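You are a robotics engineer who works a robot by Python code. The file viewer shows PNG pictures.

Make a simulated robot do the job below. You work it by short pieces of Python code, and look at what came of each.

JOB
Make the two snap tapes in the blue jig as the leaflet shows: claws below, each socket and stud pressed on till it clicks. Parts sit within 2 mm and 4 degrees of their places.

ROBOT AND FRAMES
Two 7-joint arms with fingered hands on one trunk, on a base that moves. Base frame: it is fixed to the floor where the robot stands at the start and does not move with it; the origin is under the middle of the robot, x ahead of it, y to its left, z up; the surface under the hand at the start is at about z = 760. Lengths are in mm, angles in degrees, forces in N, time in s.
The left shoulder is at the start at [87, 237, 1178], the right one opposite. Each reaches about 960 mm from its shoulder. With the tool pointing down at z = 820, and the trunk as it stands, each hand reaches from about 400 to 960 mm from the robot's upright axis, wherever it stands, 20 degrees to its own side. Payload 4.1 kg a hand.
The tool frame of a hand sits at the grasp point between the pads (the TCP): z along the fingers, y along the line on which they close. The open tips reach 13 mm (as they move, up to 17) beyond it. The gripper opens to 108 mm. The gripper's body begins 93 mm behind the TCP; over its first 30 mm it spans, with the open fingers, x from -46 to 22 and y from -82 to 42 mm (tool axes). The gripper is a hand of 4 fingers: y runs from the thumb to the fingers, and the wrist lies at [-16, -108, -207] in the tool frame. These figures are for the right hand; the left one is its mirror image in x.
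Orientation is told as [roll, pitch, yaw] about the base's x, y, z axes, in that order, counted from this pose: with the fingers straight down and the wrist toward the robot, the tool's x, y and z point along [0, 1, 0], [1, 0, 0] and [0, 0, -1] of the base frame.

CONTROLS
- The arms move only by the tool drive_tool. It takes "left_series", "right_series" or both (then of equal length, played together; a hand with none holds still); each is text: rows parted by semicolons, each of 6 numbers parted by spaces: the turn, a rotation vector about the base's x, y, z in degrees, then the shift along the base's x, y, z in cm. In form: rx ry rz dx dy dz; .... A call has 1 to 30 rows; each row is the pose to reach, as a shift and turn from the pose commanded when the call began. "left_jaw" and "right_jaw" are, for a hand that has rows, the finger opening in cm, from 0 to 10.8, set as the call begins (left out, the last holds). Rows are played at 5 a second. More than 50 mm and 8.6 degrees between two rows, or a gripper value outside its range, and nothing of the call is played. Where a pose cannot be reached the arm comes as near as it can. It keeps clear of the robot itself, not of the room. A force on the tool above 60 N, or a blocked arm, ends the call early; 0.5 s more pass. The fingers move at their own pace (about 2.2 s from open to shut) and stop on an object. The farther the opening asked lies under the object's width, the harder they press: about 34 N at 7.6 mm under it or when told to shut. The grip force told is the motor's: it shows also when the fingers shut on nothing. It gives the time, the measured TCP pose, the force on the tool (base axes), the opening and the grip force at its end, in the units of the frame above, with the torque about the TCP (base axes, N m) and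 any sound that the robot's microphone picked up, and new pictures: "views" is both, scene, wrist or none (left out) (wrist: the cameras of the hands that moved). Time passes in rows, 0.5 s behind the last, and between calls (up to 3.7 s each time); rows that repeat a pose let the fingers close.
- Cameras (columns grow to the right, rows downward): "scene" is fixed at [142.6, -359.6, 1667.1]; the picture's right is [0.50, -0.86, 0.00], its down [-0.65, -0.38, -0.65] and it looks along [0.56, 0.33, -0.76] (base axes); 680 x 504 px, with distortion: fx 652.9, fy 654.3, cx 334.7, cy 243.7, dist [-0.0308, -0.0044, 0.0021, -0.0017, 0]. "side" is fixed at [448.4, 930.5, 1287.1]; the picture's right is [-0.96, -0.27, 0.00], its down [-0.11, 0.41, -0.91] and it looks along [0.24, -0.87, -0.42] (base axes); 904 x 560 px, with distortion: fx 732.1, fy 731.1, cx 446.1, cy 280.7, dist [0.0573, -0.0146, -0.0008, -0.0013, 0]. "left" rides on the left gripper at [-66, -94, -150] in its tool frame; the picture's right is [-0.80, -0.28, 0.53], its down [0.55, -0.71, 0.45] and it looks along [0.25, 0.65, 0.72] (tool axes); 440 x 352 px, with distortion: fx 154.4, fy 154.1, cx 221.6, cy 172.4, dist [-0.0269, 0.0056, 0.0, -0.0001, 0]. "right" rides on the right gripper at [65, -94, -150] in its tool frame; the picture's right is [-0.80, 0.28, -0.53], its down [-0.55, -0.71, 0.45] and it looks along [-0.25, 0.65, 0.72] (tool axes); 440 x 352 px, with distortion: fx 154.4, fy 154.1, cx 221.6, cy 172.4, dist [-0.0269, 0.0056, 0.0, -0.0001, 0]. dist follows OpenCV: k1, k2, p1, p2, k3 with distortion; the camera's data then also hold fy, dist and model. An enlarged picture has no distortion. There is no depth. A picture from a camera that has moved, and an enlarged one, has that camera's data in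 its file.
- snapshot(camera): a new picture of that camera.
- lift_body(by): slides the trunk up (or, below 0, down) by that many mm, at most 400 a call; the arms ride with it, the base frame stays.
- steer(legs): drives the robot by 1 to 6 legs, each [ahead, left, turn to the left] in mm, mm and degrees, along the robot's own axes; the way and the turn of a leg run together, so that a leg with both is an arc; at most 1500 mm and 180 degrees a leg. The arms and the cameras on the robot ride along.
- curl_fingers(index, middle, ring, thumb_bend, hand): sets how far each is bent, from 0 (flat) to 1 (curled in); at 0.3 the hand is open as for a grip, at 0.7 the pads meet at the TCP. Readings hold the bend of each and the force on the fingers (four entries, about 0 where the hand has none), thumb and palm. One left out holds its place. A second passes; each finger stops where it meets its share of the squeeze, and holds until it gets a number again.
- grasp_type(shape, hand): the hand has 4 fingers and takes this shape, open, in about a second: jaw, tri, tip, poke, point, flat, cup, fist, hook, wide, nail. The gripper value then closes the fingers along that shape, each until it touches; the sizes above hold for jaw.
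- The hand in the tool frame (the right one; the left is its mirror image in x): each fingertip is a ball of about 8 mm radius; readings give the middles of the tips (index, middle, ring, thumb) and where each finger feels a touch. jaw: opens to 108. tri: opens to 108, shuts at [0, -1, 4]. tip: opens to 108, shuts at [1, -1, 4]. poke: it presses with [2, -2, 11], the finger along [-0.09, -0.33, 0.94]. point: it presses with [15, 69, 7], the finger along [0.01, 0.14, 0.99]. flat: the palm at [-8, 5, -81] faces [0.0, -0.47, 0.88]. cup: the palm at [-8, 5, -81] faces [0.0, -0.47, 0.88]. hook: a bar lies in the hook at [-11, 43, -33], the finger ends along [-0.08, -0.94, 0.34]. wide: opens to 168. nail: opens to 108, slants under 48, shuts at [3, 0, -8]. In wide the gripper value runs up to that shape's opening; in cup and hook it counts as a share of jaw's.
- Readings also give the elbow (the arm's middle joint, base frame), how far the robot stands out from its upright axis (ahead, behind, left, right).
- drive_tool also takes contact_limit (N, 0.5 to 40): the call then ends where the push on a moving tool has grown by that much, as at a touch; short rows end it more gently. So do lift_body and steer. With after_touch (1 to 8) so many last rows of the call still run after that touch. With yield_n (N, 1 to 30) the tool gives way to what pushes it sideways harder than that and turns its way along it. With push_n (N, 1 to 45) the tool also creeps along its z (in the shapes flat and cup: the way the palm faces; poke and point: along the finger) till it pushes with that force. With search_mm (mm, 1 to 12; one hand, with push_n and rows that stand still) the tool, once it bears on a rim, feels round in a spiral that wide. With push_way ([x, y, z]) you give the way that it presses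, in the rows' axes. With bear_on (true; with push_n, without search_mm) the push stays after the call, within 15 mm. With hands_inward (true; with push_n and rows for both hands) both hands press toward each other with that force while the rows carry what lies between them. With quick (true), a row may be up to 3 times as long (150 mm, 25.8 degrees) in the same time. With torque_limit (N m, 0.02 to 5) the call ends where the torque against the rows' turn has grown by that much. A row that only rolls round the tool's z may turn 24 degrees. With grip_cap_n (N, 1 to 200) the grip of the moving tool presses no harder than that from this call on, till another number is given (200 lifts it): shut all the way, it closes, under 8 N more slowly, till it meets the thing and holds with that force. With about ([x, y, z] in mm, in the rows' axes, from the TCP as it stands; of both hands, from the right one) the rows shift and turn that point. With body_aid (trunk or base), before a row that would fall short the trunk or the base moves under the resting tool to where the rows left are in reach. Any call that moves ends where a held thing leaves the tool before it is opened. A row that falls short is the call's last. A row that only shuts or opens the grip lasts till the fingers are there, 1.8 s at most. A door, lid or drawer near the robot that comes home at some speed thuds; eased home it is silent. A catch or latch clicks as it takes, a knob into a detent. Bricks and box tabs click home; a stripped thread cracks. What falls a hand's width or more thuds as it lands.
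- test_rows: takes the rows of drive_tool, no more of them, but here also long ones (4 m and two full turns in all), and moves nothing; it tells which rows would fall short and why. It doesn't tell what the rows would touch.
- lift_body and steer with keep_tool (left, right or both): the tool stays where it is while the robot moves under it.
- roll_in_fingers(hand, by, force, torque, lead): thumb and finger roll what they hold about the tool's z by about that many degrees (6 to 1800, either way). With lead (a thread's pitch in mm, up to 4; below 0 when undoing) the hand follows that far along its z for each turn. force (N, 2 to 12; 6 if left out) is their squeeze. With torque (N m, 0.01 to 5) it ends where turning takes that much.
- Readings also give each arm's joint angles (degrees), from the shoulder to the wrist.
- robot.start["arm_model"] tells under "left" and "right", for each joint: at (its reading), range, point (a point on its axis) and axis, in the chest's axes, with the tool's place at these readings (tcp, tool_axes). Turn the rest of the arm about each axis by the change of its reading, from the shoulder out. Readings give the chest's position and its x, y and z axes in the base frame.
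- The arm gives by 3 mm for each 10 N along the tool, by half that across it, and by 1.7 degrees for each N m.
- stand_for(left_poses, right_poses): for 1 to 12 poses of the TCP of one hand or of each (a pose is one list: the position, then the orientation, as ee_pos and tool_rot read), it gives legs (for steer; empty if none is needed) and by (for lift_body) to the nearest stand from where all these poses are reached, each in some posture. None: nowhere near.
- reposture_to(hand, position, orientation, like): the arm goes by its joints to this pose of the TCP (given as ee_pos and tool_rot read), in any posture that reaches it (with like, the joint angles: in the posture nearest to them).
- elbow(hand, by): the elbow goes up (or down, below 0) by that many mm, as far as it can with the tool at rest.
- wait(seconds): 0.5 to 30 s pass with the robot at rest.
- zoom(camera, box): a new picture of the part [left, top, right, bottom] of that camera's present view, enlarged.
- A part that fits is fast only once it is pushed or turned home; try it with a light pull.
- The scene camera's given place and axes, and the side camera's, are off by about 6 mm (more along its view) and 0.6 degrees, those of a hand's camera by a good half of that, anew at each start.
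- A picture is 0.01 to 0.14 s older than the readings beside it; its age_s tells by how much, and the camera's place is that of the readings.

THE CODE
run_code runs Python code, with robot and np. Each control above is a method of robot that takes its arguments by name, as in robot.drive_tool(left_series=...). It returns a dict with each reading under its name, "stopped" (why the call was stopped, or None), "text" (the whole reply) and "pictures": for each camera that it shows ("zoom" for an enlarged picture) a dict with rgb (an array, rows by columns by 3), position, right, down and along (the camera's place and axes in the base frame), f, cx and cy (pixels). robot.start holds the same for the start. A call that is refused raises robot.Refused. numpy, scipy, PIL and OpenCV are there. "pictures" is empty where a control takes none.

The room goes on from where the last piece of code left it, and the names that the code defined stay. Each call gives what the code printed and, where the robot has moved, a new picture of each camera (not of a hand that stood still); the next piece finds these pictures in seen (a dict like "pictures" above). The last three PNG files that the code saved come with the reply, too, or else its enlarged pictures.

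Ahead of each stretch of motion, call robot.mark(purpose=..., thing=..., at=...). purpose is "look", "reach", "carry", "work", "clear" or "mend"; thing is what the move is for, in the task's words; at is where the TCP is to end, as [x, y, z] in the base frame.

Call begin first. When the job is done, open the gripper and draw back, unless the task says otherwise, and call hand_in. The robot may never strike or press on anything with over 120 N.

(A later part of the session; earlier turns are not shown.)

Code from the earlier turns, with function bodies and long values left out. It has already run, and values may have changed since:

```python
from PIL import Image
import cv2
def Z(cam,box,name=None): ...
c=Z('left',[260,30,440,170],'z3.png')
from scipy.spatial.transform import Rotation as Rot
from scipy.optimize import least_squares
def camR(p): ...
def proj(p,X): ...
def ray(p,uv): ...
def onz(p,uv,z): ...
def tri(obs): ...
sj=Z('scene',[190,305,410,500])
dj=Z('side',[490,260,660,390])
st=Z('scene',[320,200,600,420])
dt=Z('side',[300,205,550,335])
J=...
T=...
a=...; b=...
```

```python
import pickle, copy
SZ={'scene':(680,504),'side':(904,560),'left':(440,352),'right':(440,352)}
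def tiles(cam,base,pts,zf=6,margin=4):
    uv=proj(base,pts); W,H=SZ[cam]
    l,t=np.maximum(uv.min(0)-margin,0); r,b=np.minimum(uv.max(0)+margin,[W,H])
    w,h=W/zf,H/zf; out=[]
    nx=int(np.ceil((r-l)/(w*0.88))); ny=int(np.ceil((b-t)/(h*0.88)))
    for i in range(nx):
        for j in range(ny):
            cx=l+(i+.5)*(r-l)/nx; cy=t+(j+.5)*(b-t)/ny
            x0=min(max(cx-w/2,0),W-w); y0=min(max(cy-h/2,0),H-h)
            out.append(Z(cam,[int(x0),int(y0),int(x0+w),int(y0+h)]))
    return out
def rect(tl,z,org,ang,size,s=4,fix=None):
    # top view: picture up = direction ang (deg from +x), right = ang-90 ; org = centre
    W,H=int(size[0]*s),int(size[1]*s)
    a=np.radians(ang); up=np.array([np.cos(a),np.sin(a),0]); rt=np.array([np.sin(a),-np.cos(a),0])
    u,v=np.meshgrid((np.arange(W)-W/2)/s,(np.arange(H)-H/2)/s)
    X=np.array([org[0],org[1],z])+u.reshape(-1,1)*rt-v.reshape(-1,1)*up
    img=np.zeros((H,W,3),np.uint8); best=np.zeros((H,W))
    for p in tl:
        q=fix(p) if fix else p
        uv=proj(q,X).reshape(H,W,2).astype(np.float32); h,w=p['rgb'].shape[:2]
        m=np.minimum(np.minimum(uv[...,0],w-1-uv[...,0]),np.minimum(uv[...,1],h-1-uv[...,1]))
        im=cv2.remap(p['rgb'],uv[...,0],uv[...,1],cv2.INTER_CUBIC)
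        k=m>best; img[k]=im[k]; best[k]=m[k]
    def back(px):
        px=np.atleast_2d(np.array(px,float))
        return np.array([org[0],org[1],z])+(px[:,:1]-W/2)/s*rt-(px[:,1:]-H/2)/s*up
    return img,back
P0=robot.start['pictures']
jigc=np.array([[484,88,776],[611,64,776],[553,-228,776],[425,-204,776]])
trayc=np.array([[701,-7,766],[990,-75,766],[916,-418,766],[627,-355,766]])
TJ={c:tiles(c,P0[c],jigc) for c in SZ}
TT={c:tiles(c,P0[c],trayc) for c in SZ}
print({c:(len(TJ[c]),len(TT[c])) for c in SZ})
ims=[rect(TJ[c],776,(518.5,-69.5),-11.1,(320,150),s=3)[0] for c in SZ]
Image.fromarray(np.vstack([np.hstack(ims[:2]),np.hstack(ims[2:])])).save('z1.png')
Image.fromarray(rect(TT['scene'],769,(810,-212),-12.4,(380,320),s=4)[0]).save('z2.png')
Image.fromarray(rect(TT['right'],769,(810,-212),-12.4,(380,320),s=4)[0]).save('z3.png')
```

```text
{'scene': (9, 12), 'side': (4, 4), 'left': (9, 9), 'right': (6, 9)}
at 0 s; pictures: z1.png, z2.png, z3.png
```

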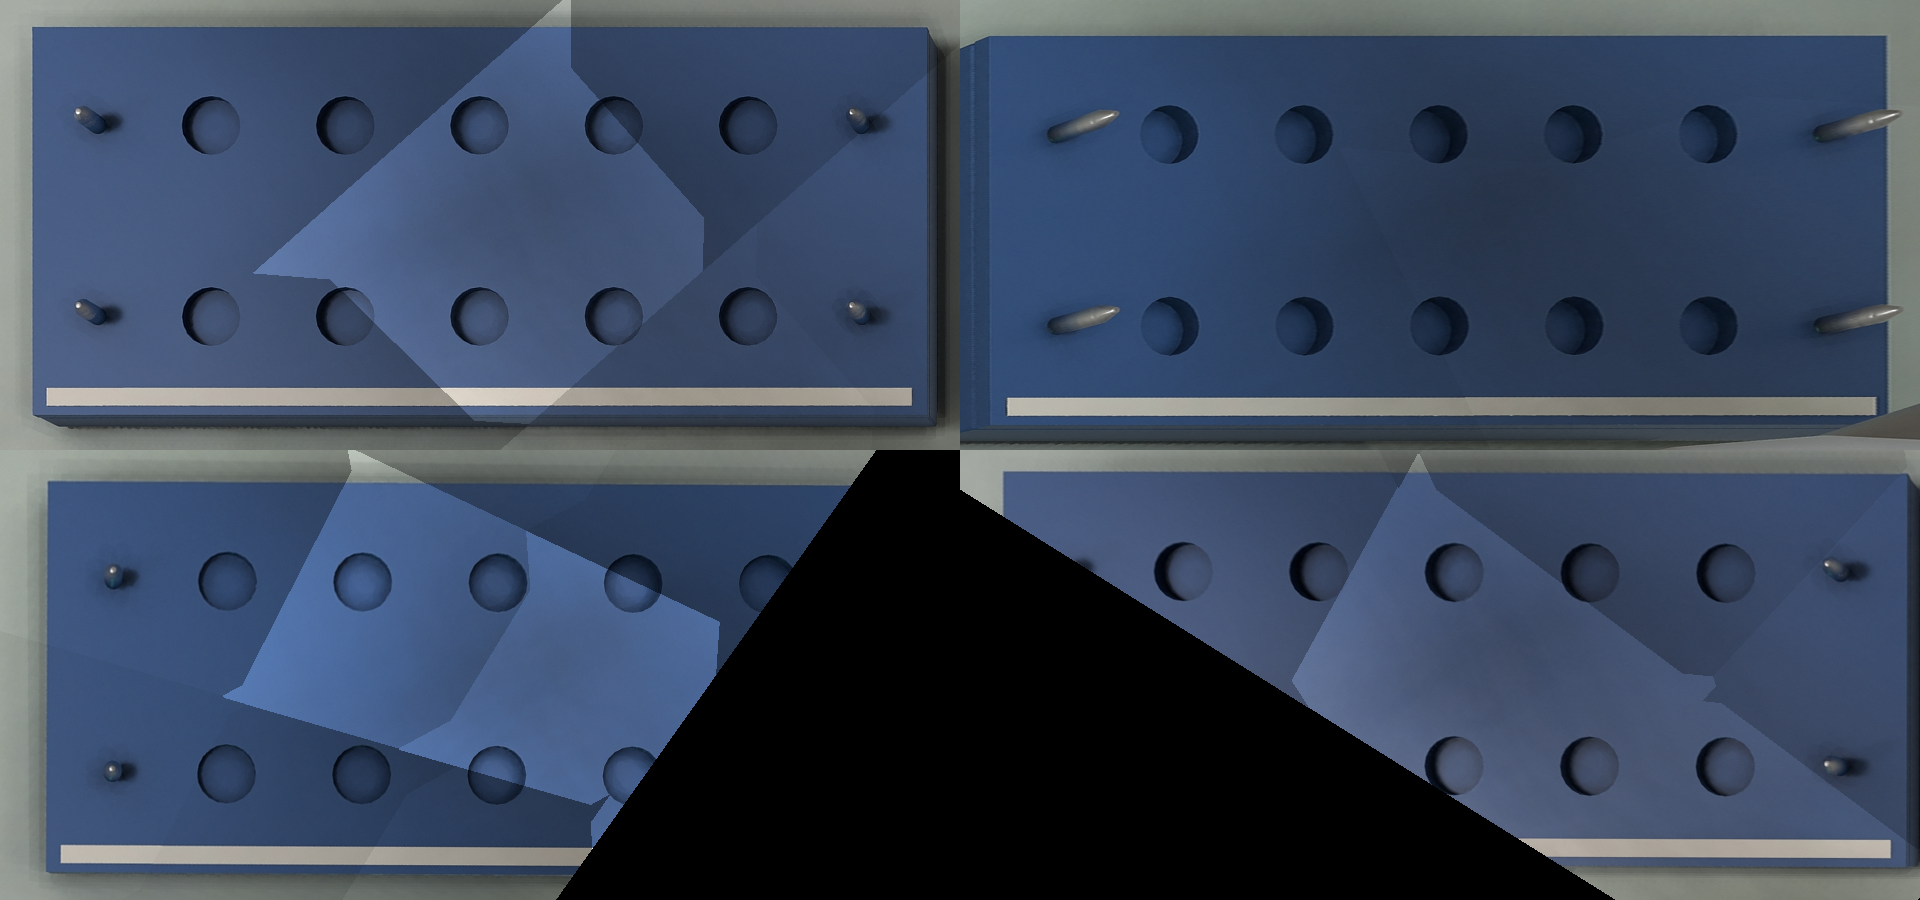

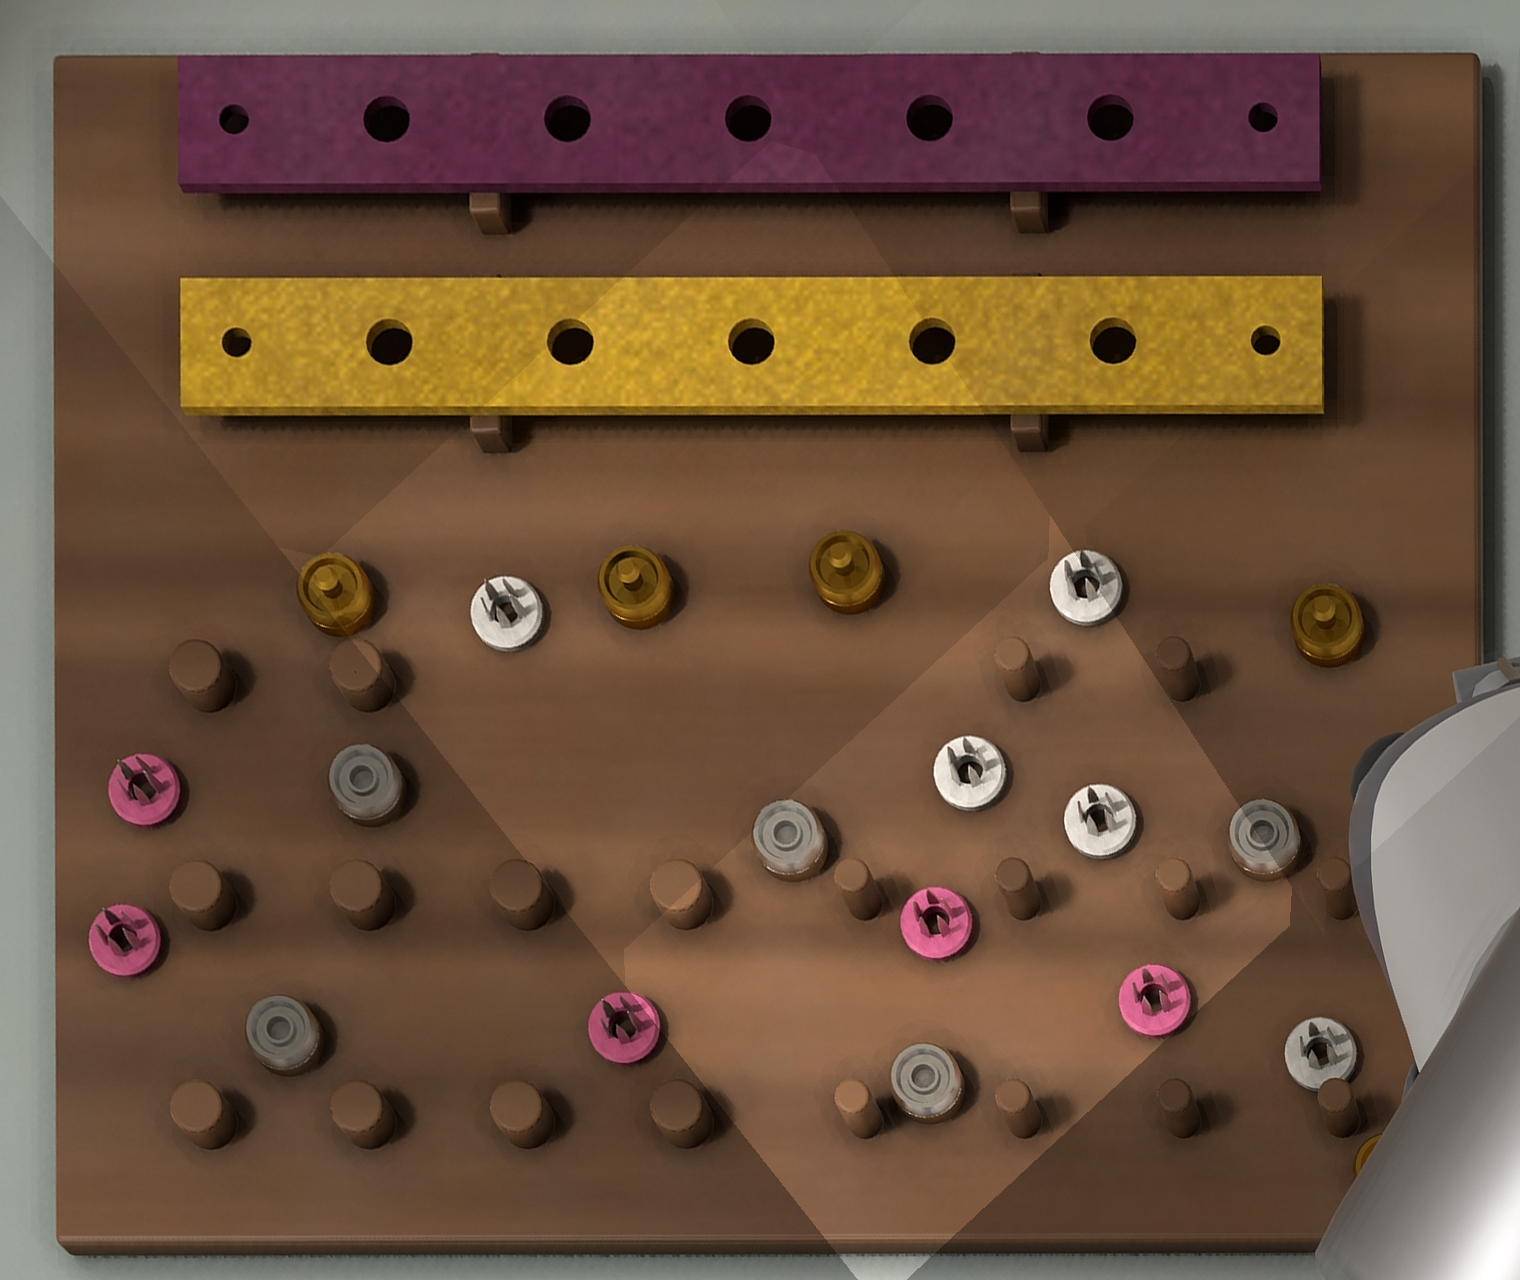

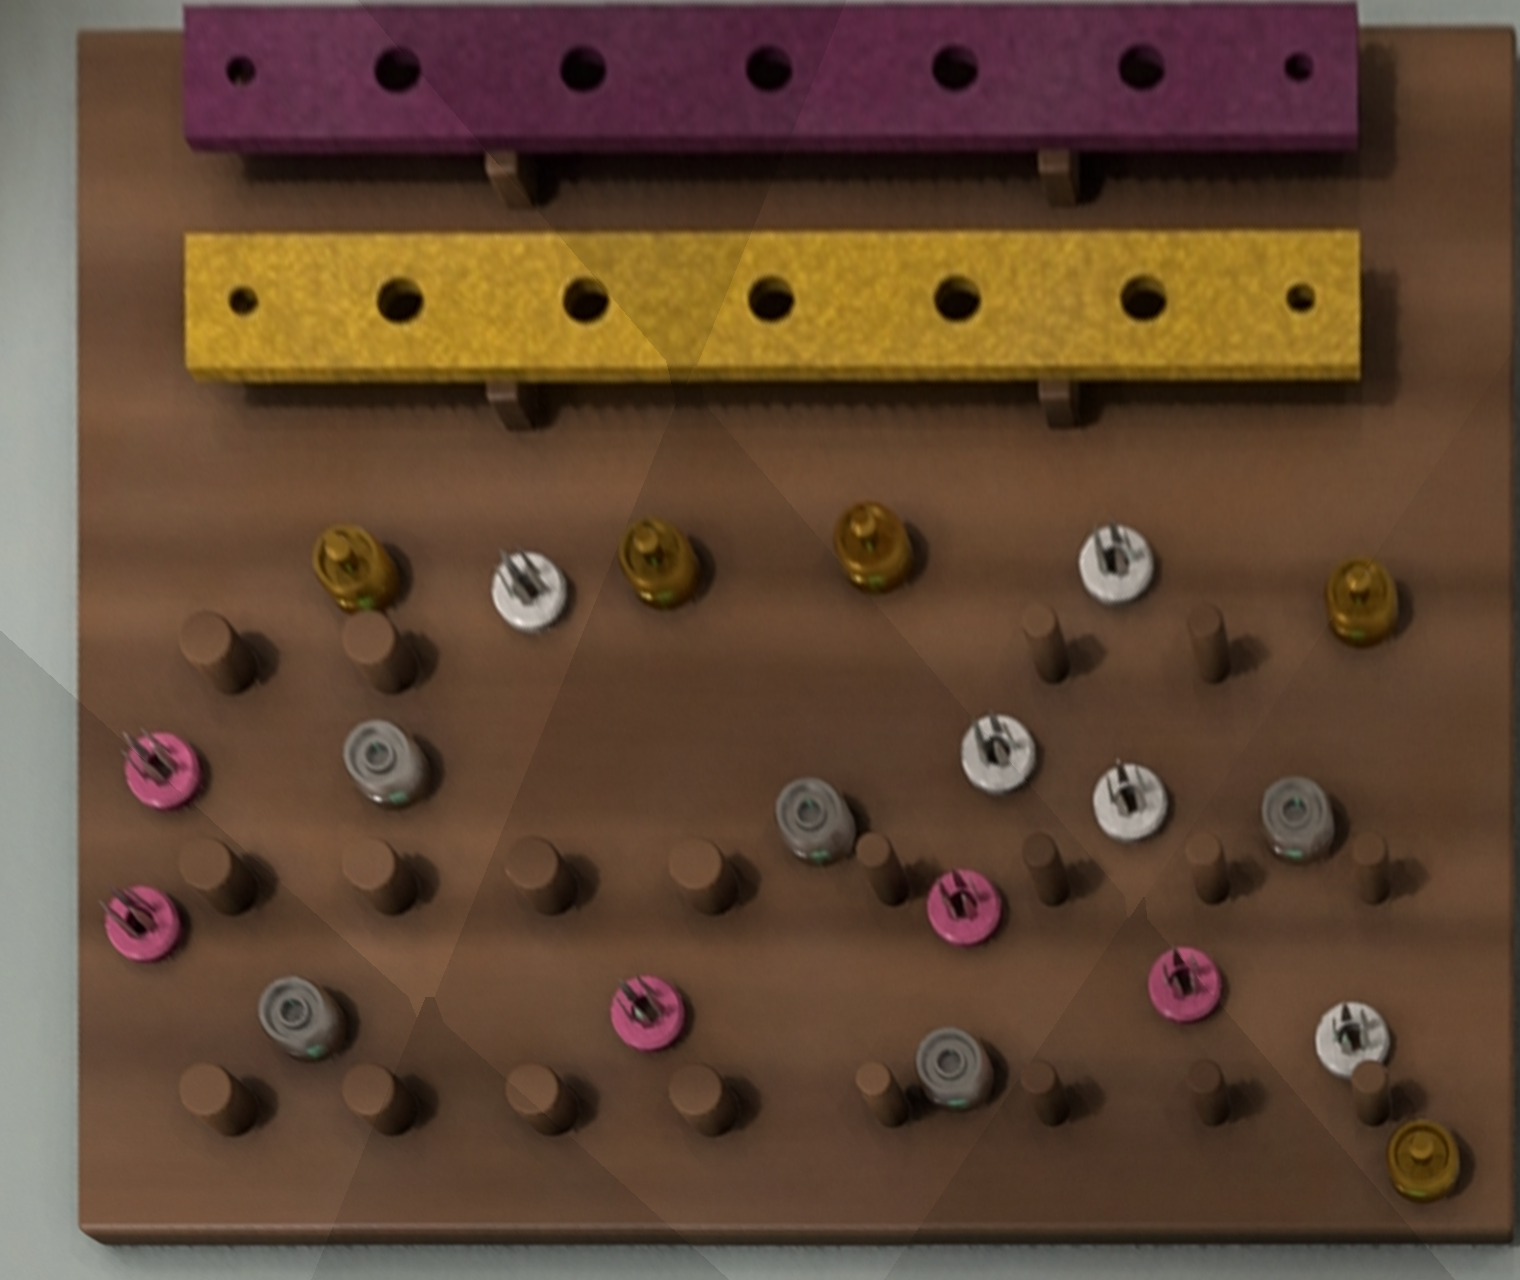

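```python
from scipy import ndimage as ndi
def besttile(tl,X,fix=None):
    best=None
    for p in tl:
        q=fix(p) if fix else p
        uv=proj(q,X); h,w=p['rgb'].shape[:2]
        m=min(uv[:,0].min(),w-uv[:,0].max(),uv[:,1].min(),h-uv[:,1].max())
        if best is None or m>best[0]: best=(m,q)
    return best
def circfit(tl,X0,r0,search=2.0,dr=0.6,s=10,fix=None,half=None,arc=None):
    X0=np.array(X0,float); a=np.linspace(0,2*np.pi,12)
    m,p=besttile(tl,X0+np.c_[np.cos(a),np.sin(a),0*a]*(r0+1),fix)
    if m<1: return None
    half=half or r0+search+3
    img,back=rect([p],X0[2],X0,0,(2*half,2*half),s)
    f=ndi.gaussian_filter(np.sqrt(img.astype(float)),(1.2,1.2,0))
    gx=ndi.sobel(f,1)/1; gx=np.gradient(f,axis=1); gy=np.gradient(f,axis=0)
    th=np.linspace(0,2*np.pi,120,endpoint=False) if arc is None else np.radians(np.linspace(arc[0],arc[1],100))
    c,sn=np.cos(th),np.sin(th)
    def score(cx,cy,r):
        x=cx+r*c;y=cy+r*sn; g=0
        for k in range(3):
            g=g+(ndi.map_coordinates(gx[...,k],[y,x],order=1)*c+ndi.map_coordinates(gy[...,k],[y,x],order=1)*sn)**2
        return np.mean(g**0.25)
    H=img.shape[0]/2; cand=[]
    gx=np.ascontiguousarray(gx);gy=np.ascontiguousarray(gy)
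    for dx in np.arange(-search,search+.01,0.3):
        for dy in np.arange(-search,search+.01,0.3):
            cand.append((score(H+dx*s,H+dy*s,r0*s),H+dx*s,H+dy*s))
    cand.sort(reverse=True)
    from scipy.optimize import minimize
    o=minimize(lambda v:-score(*v)+10*max(0,abs(v[2]-r0*s)-dr*s),[cand[0][1],cand[0][2],r0*s],method='Nelder-Mead',options=dict(initial_simplex=np.array([cand[0][1],cand[0][2],r0*s])+np.vstack([np.zeros(3),np.eye(3)*1.5]),xatol=.05,fatol=1e-5))
    X=back(o.x[:2])[0]
    vis=img.copy()
    for t in th[::4]: cv2.circle(vis,(int(round(o.x[0]+o.x[2]*np.cos(t))),int(round(o.x[1]+o.x[2]*np.sin(t)))),1,(0,255,0),-1)
    return dict(X=X,r=o.x[2]/s,score=-o.fun,vis=vis,p=p,uv=proj(p,X)[0])
def sheet(ims,n=10,sz=180):
    ims=[cv2.resize(i,(sz,sz),interpolation=cv2.INTER_AREA) for i in ims]
    while len(ims)%n: ims.append(np.zeros((sz,sz,3),np.uint8))
    return np.vstack([np.hstack(ims[i:i+n]) for i in range(0,len(ims),n)])
OBS=[];vis=[]
bj=rect([],776,(518.5,-69.5),-11.1,(320,150),s=3)[1]
g0={'scene':(211,125,134.3,191),'side':(209,134,134.7,191.5),'left':(227,131,135.2,193),'right':(223,121,135.5,193.5)}
for c in SZ:
    u0,v0,du,dv=g0[c]
    for row,nm in ((1,'f'),(0,'b')):
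        for i in range(5):
            r=circfit(TJ[c],bj([u0+du*i,v0+dv*row])[0],9.7,search=1.2)
            if r is None: vis.append(np.zeros((9,9,3),np.uint8)); continue
            vis.append(r['vis']); OBS.append((c,f'{nm}{i}',r['p'],r['uv'])); print(c,nm,i,r['X'],round(r['r'],2))
Image.fromarray(sheet(vis)).save('z1.png')
```

```text
scene f 0 [506.01  24.46 776.  ] 9.68
scene f 1 [497.36 -19.46 776.  ] 9.67
scene f 2 [488.8 -63.4 776. ] 9.67
scene f 3 [ 480.17 -107.33  776.  ] 9.66
scene f 4 [ 471.59 -151.24  776.  ] 9.66
scene b 0 [568.48  12.16 776.  ] 9.67
scene b 1 [559.85 -31.76 776.  ] 9.65
scene b 2 [551.28 -75.65 776.  ] 9.66
scene b 3 [ 542.64 -119.58  776.  ] 9.66
scene b 4 [ 533.98 -163.49  776.  ] 9.66
side f 0 [502.92  25.49 776.  ] 9.7
side f 1 [494.28 -18.52 776.  ] 9.66
side f 2 [485.72 -62.77 776.  ] 9.66
side f 3 [ 477.09 -106.79  776.  ] 9.65
side f 4 [ 468.49 -150.74  776.  ] 9.66
side b 0 [565.62  13.41 776.  ] 9.69
side b 1 [557.   -30.62 776.  ] 9.67
side b 2 [548.39 -74.69 776.  ] 9.67
side b 3 [ 539.75 -118.68  776.  ] 9.66
side b 4 [ 531.19 -162.83  776.  ] 9.67
left f 0 [502.6   19.86 776.  ] 9.71
left f 1 [493.68 -24.31 776.  ] 9.71
left f 2 [484.79 -68.46 776.  ] 9.72
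left b 0 [565.5    7.16 776.  ] 9.69
left b 1 [556.61 -37.   776.  ] 9.7
left b 2 [547.67 -81.2  776.  ] 9.7
left b 3 [ 538.73 -125.32  776.  ] 9.7
right f 3 [ 479.21 -112.52  776.  ] 9.76
right f 4 [ 470.34 -156.88  776.  ] 9.76
right b 0 [568.93   7.84 776.  ] 9.73
right b 1 [560.17 -36.43 776.  ] 9.73
right b 2 [551.29 -80.68 776.  ] 9.72
right b 3 [ 542.44 -125.12  776.  ] 9.72
right b 4 [ 533.55 -169.49  776.  ] 9.72
at 0 s; pictures: z1.png
```

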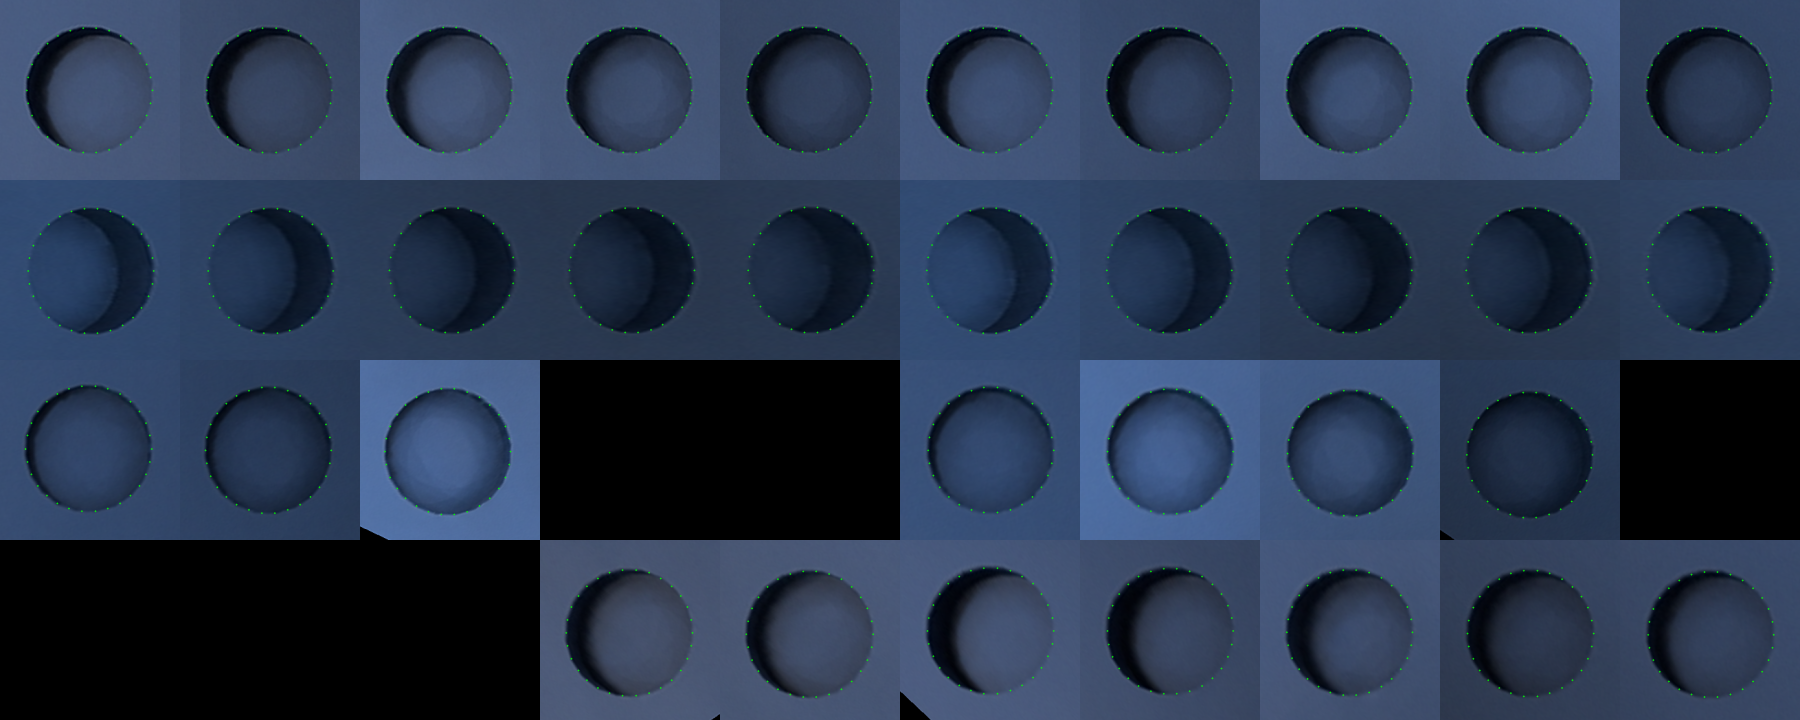

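```python
ims=[rect(TT[c],769,(810,-212),-12.4,(400,340),s=2.4)[0] for c in ('side','left')]
Image.fromarray(np.hstack(ims)).save('z1.png')
ims=[rect(TT[c],777.5,(903,-232),-12.4,(320,110),s=3)[0] for c in SZ]
Image.fromarray(np.vstack([np.hstack(ims[:2]),np.hstack(ims[2:])])).save('z2.png')
```

```text
at 0 s; pictures: z1.png, z2.png
```

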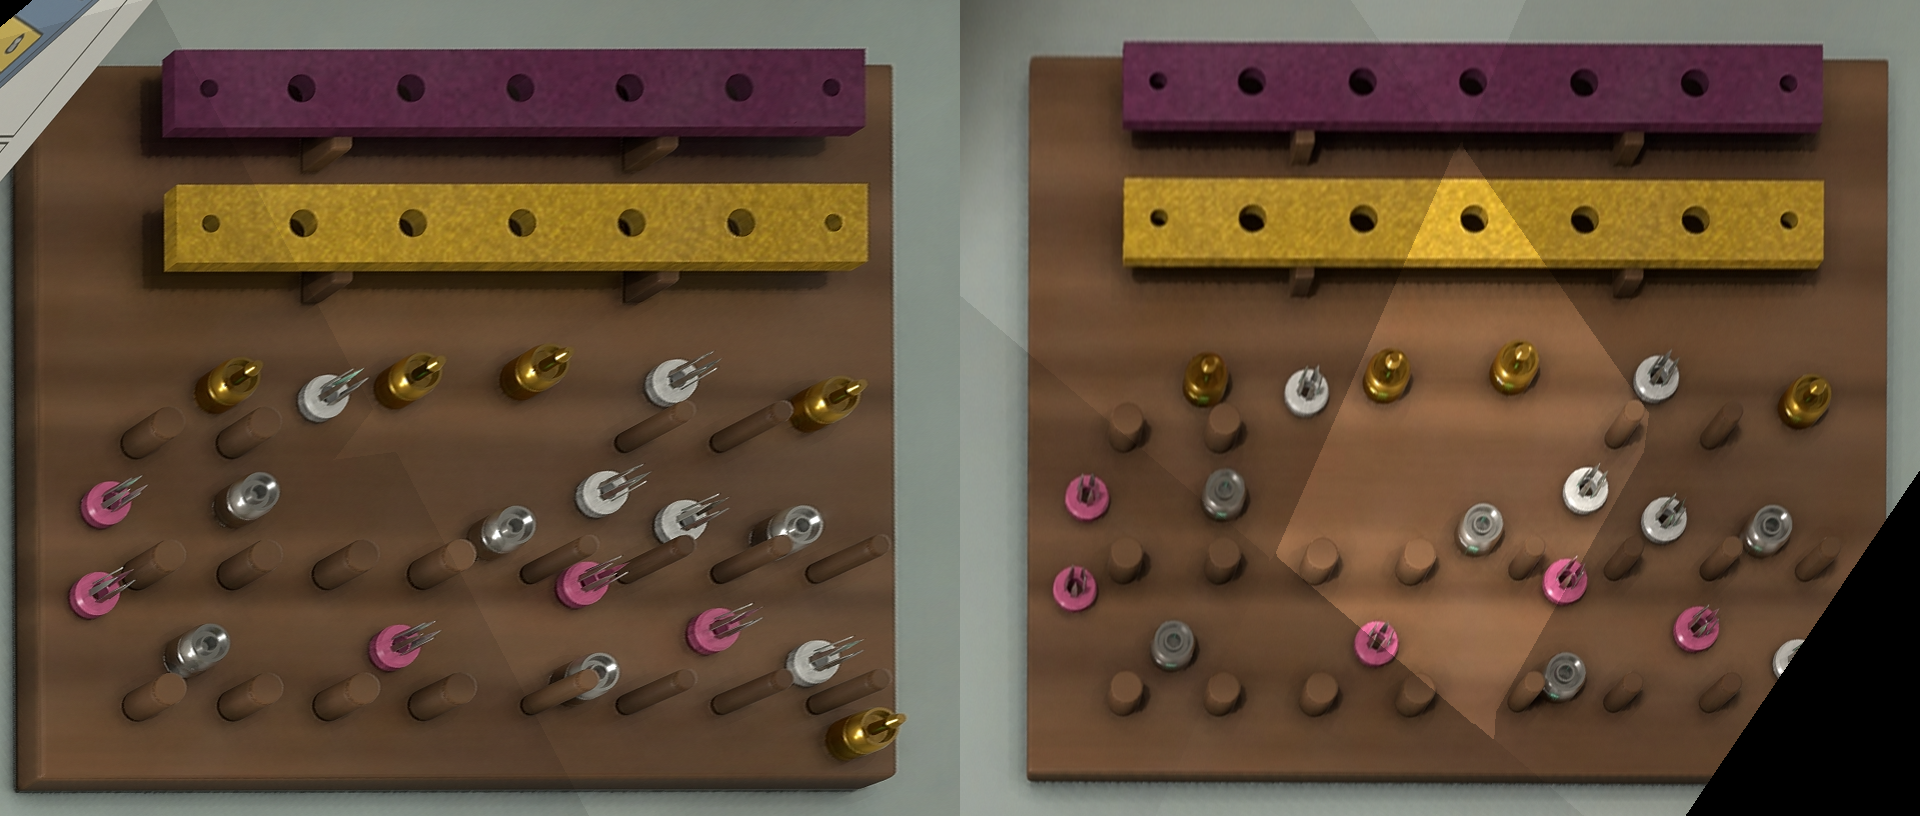

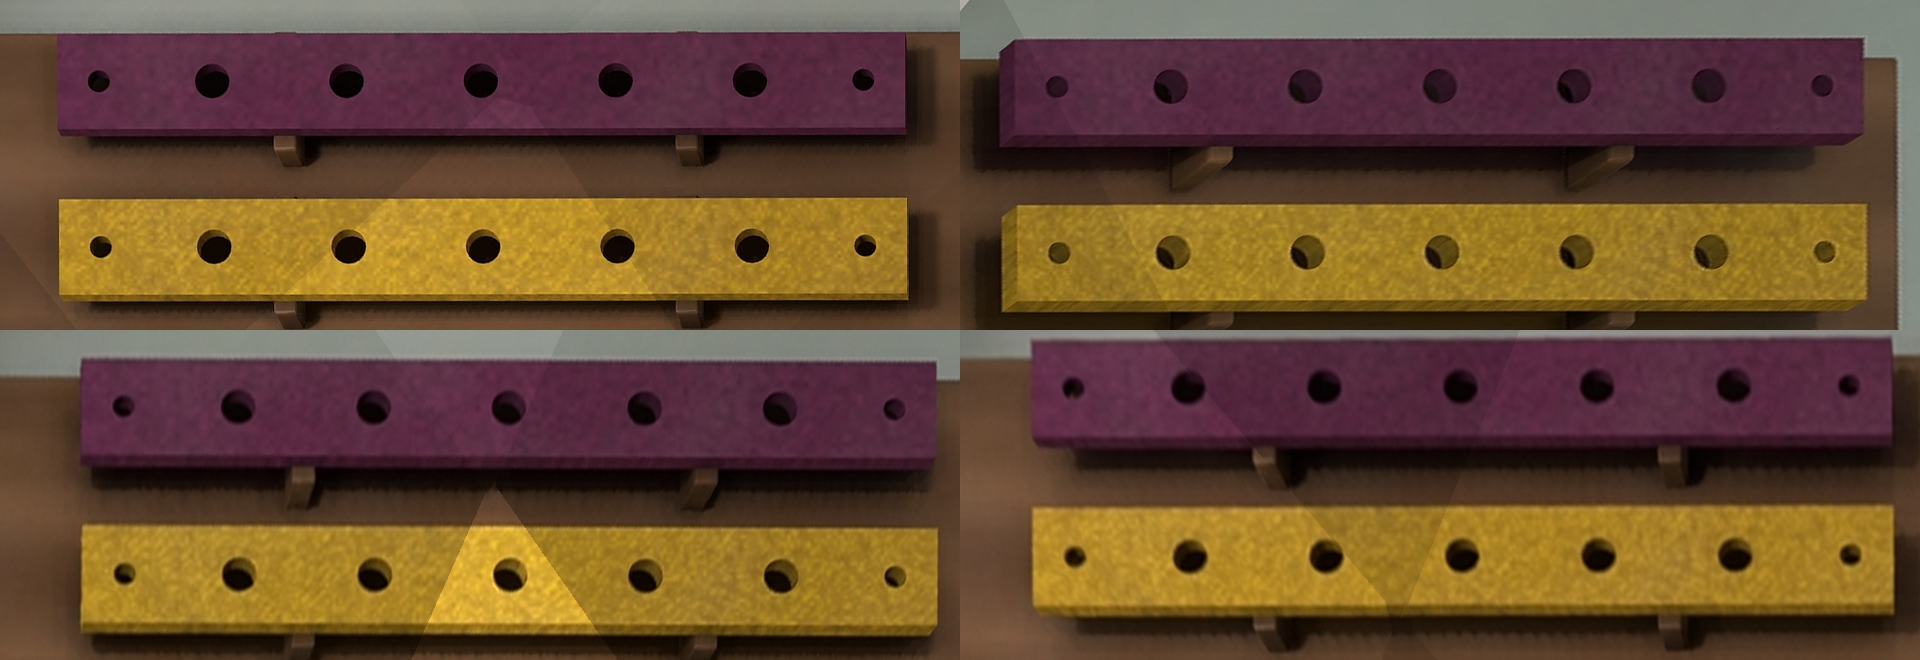

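```python
bt=rect([],777.5,(903,-232),-12.4,(320,110),s=3)[1]
gt={'scene':{'p':((98,81),(863,79)),'y':((100,246),(865,245))},
'side':{'p':((97,87),(862,85)),'y':((99,252),(864,251))},
'left':{'p':((123,76),(894,79)),'y':((124,243),(895,246))},
'right':{'p':((113,57),(889,55)),'y':((114,227),(890,224))}}
S7=np.array([-128,-90,-45,0,45,90,128.])
vis=[]
OBS=[o for o in OBS if o[1][0] in 'fb']
for c in SZ:
    for nm in 'yp':
        a,b=map(np.array,gt[c][nm])
        for i,s_ in enumerate(S7):
            r=circfit(TT[c],bt(a+(b-a)*(s_+128)/256)[0],3.6 if i in(0,6) else 5.65,search=0.9,dr=0.3)
            vis.append(r['vis']); OBS.append((c,f'{nm}{i}',r['p'],r['uv']))
Image.fromarray(sheet(vis,14,130)).save('z1.png')
b4=rect([],769,(810,-212),-12.4,(380,320),s=4)[1]; b24=rect([],769,(810,-212),-12.4,(400,340),s=2.4)[1]
claw={'W0':((507,611),(326,396),(346,391),(529,589)),'W1':((1086,585),(676,381),(696,377),(1116,562)),'W2':((969,771),(605,492),(625,488),(998,751)),
'W3':((1099,819),(683,521),(704,518),(1130,799)),'W4':((1320,1052),(815,661),None,(1352,1038)),
'K0':((124,939),(96,593),(114,587),(142,921)),'K1':((143,788),(107,502),(126,496),(162,768)),'K2':((624,1026),(396,646),(416,641),(647,1011)),
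'K3':((936,921),(584,583),(605,580),(964,905)),'K4':((1154,999),(715,629),(737,627),(1185,983))}
vis=[]
for c,j,bk in (('scene',0,b4),('side',1,b24),('left',2,b24),('right',3,b4)):
    for k,v in claw.items():
        r=None if v[j] is None else circfit(TT[c],bk(v[j])[0],8.9,search=0.9,dr=0.3)
        if r is None: vis.append(np.zeros((9,9,3),np.uint8)); continue
        vis.append(r['vis']); OBS.append((c,k,r['p'],r['uv'])); 
        if c=='scene': print(k,r['X'],r['r'])
Image.fromarray(sheet(vis,10,190)).save('z2.png')
```

```text
W0 [ 830.61 -151.51  769.  ] 8.974493355200442
W1 [ 805.79 -294.31  769.  ] 8.956354534571185
W2 [ 766.76 -255.98  769.  ] 8.971637800909505
W3 [ 747.97 -285.24  769.  ] 8.972078646806192
W4 [ 679.21 -326.59  769.  ] 8.967658042403105
K0 [771.07 -40.71 769.  ] 8.959372137414865
K1 [806.76 -53.55 769.  ] 8.96151540336312
K2 [ 722.87 -157.93  769.  ] 8.954100398960028
K3 [ 731.7  -239.78  769.  ] 8.931935864093646
K4 [ 701.09 -288.92  769.  ] 8.903693364077181
at 0 s; pictures: z1.png, z2.png
```

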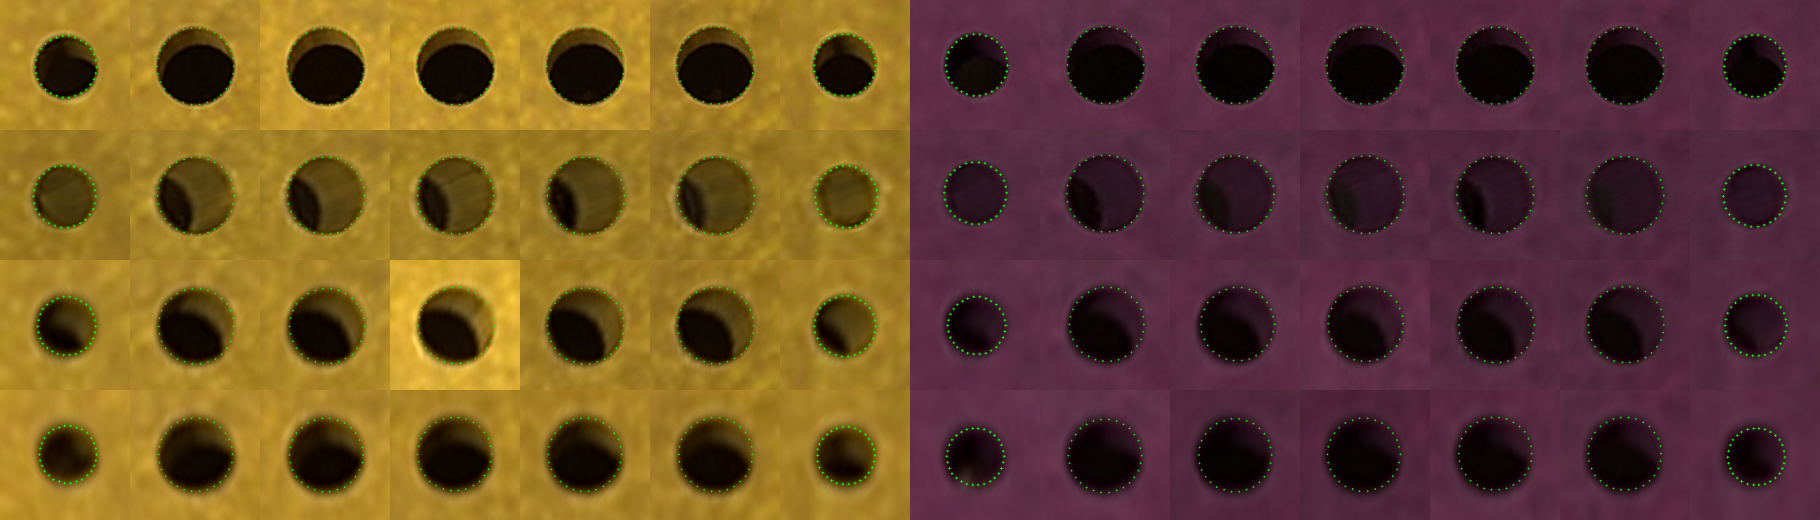

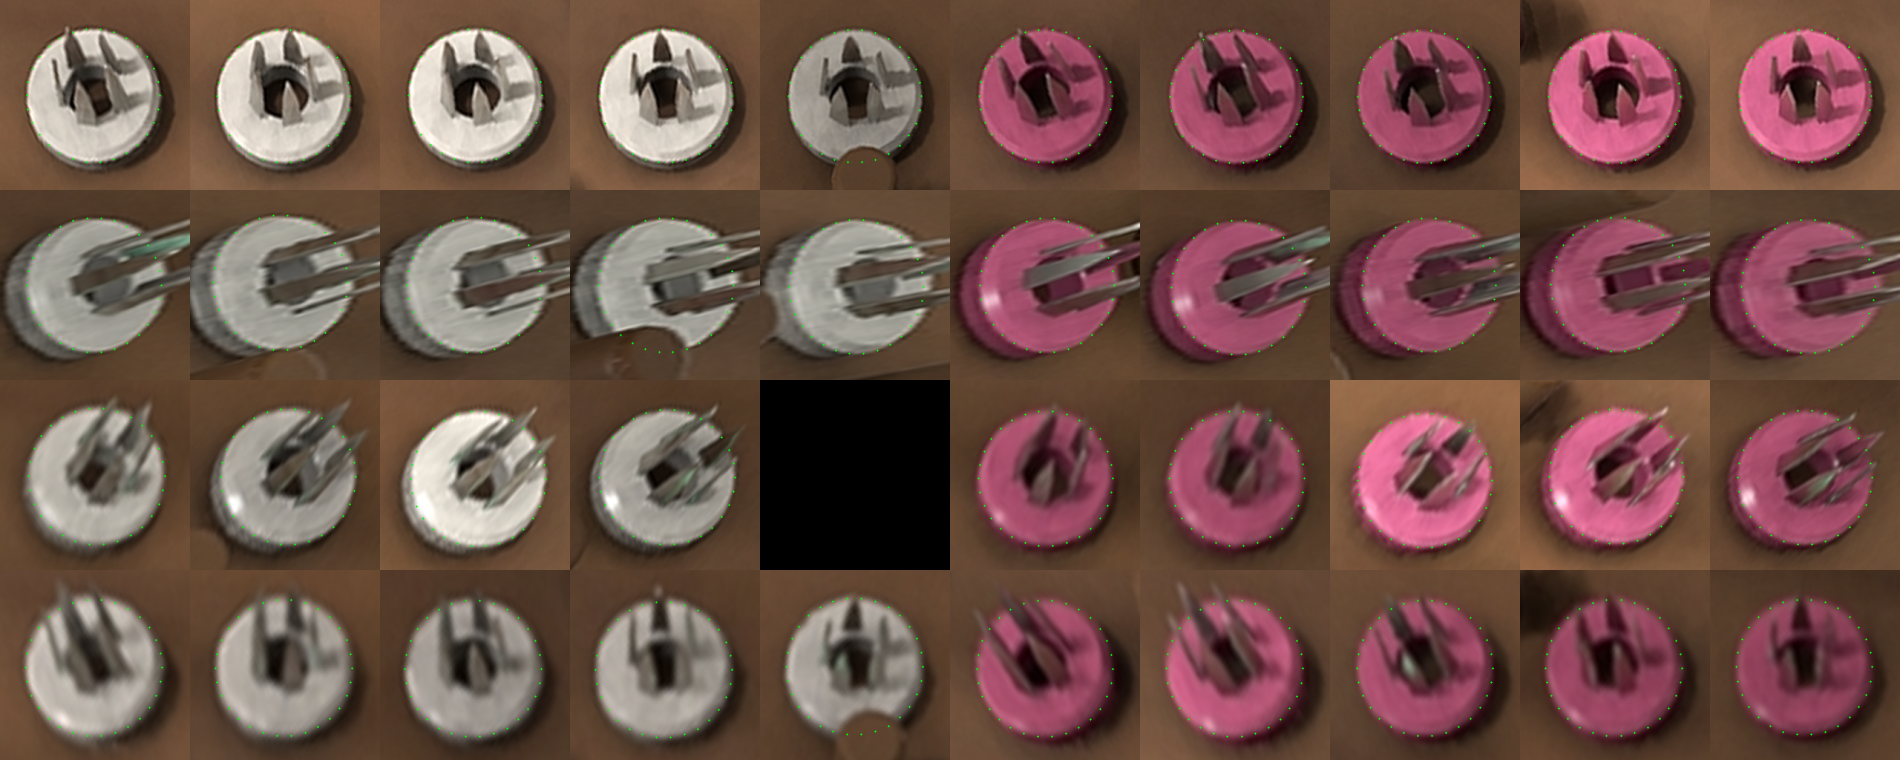

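```python
R0=np.array([[0,1,0],[1,0,0],[0,0,-1]],float).T
def toolR(rpy): return Rot.from_euler('xyz',rpy,degrees=True).as_matrix()@R0
CAL={c:np.zeros(6) for c in SZ}   # offsets in the camera's own axes: shift (mm), turn (deg)
def fixp(p,v):
    R=camR(p); q=dict(p); q['position']=p['position']+R.T@v[:3]
    R2=Rot.from_rotvec(np.radians(v[3:])).as_matrix().T@R
    q['right'],q['down'],q['along']=R2; return q
def FX(c): return lambda p: fixp(p,CAL[c])
names=sorted({o[1] for o in OBS}); grp={n:('jig' if n[0] in 'fb' else 'tape' if n[0] in 'yp' else 'claw') for n in names}
G=['jig','tape','claw']; cams=list(SZ)
X0={n:tri([(o[2],o[3]) for o in OBS if o[1]==n])[0] for n in names}
def unpack(x):
    cal={c:x[6*i:6*i+6] for i,c in enumerate(cams)}; z=dict(zip(G,x[24:27]))
    return cal,{n:np.r_[x[27+2*i:29+2*i],z[grp[n]]] for i,n in enumerate(names)}
def res(x):
    cal,X=unpack(x); r=[]
    for c,n,p,uv in OBS:
        q=fixp(p,cal[c]); d=np.linalg.norm(X[n]-q['position'])
        r+=list((proj(q,X[n])[0]-uv)*d/p['f']/(0.08 if grp[n]!='claw' else 0.2))
    for c in cams:
        sp,sr=(4,0.4) if c in('scene','side') else (2.2,0.22)
        r+=list(cal[c][:3]/sp/np.array([1,1,1.5]))+list(cal[c][3:]/sr)
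    return np.array(r)
x0=np.r_[np.zeros(24),776,777.5,769,np.concatenate([X0[n][:2] for n in names])]
o=least_squares(res,x0,loss='soft_l1')
cal,XW=unpack(o.x); CAL.update(cal)
print(cal); print(np.sqrt(np.mean(res(o.x)**2)))
for n in names: print(n,XW[n])
print(np.linalg.norm(XW['f0']-XW['f4'])/4,np.linalg.norm(XW['f0']-XW['b0']),np.linalg.norm(XW['y0']-XW['y6']),np.linalg.norm(XW['y1']-XW['y5'])/4)
cov=np.linalg.inv(o.jac.T@o.jac); print(np.sqrt(np.diag(cov))[24:31])
def tipsW(rd,h): return np.array(rd[h+'_ee_pos'])+np.array(rd[h+'_fingertips'])@toolR(rd[h+'_tool_rot']).T
def drawballs(p,Xs,r=8,col=(0,255,0),img=None):
    img=p['rgb'].copy() if img is None else img
    for X in np.atleast_2d(Xs):
        d=X-p['position']; d/=np.linalg.norm(d); a=np.cross(d,[0.3,0.2,1]); a/=np.linalg.norm(a); b=np.cross(d,a)
        t=np.linspace(0,2*np.pi,28)[:,None]
        for u in proj(p,X+r*(np.cos(t)*a+np.sin(t)*b)): cv2.circle(img,(int(round(u[0])),int(round(u[1]))),1,col,-1)
    return img
def Zat(cam,base,X,zf=6):
    W,H=SZ[cam]; uv=proj(base,X).mean(0); w,h=W/zf,H/zf
    x0=min(max(uv[0]-w/2,0),W-w); y0=min(max(uv[1]-h/2,0),H-h)
    return Z(cam,[int(x0),int(y0),int(x0+w),int(y0+h)])
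S0=robot.start; ims=[]
for h in ('left','right'):
    T=tipsW(S0,h)
    ims.append(np.hstack([drawballs(fixp(Zat(h,P0[h],X),CAL[h]),T) for X in (T[:3],T[3])]))
Image.fromarray(np.vstack(ims)).save('z1.png')
T=tipsW(S0,'left')
Image.fromarray(drawballs(fixp(Zat('scene',P0['scene'],T,5),CAL['scene']),T)).save('z2.png')
Image.fromarray(drawballs(fixp(Zat('side',P0['side'],T,5),CAL['side']),T)).save('z3.png')
```

```text
{'scene': array([ 1.19,  1.24, -7.87, -0.02,  0.08,  0.09]), 'side': array([-0.53, -2.45,  5.25,  0.1 ,  0.13,  0.12]), 'left': array([-1.26, -0.56,  0.36, -0.14,  0.01, -0.12]), 'right': array([-1.97,  0.75,  0.67,  0.03, -0.28,  0.06])}
0.4822062956690253
K0 [768.59 -45.33 771.33]
K1 [804.37 -58.3  771.33]
K2 [ 720.01 -162.84  771.33]
K3 [ 728.67 -244.98  771.33]
K4 [ 697.96 -294.22  771.33]
W0 [ 827.98 -156.58  771.33]
W1 [ 802.86 -299.86  771.33]
W2 [ 763.79 -261.33  771.33]
W3 [ 744.95 -290.64  771.33]
W4 [ 675.88 -331.83  771.33]
b0 [565.65   8.17 778.11]
b1 [556.95 -35.89 778.11]
b2 [548.17 -79.91 778.11]
b3 [ 539.43 -123.98  778.11]
b4 [ 530.67 -168.04  778.11]
f0 [502.99  20.61 778.11]
f1 [494.23 -23.43 778.11]
f2 [485.53 -67.48 778.11]
f3 [ 476.81 -111.55  778.11]
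f4 [ 468.08 -155.59  778.11]
p0 [ 955.2  -119.24  780.18]
p1 [ 947.12 -156.28  780.18]
p2 [ 937.51 -200.21  780.18]
p3 [ 927.88 -243.87  780.18]
p4 [ 918.21 -287.84  780.18]
p5 [ 908.59 -331.67  780.18]
p6 [ 900.39 -368.7   780.18]
y0 [ 901.03 -107.83  780.18]
y1 [ 892.88 -144.82  780.18]
y2 [ 883.24 -188.78  780.18]
y3 [ 873.64 -232.55  780.18]
y4 [ 864.   -276.37  780.18]
y5 [ 854.4  -320.27  780.18]
y6 [ 846.2  -357.27  780.18]
44.907332827902216 63.88074931442513 255.40379643650616 44.906785655124985
[2.8  2.8  2.83 2.57 1.95 2.73 1.98]
at 0 s; pictures: z1.png, z2.png, z3.png
```

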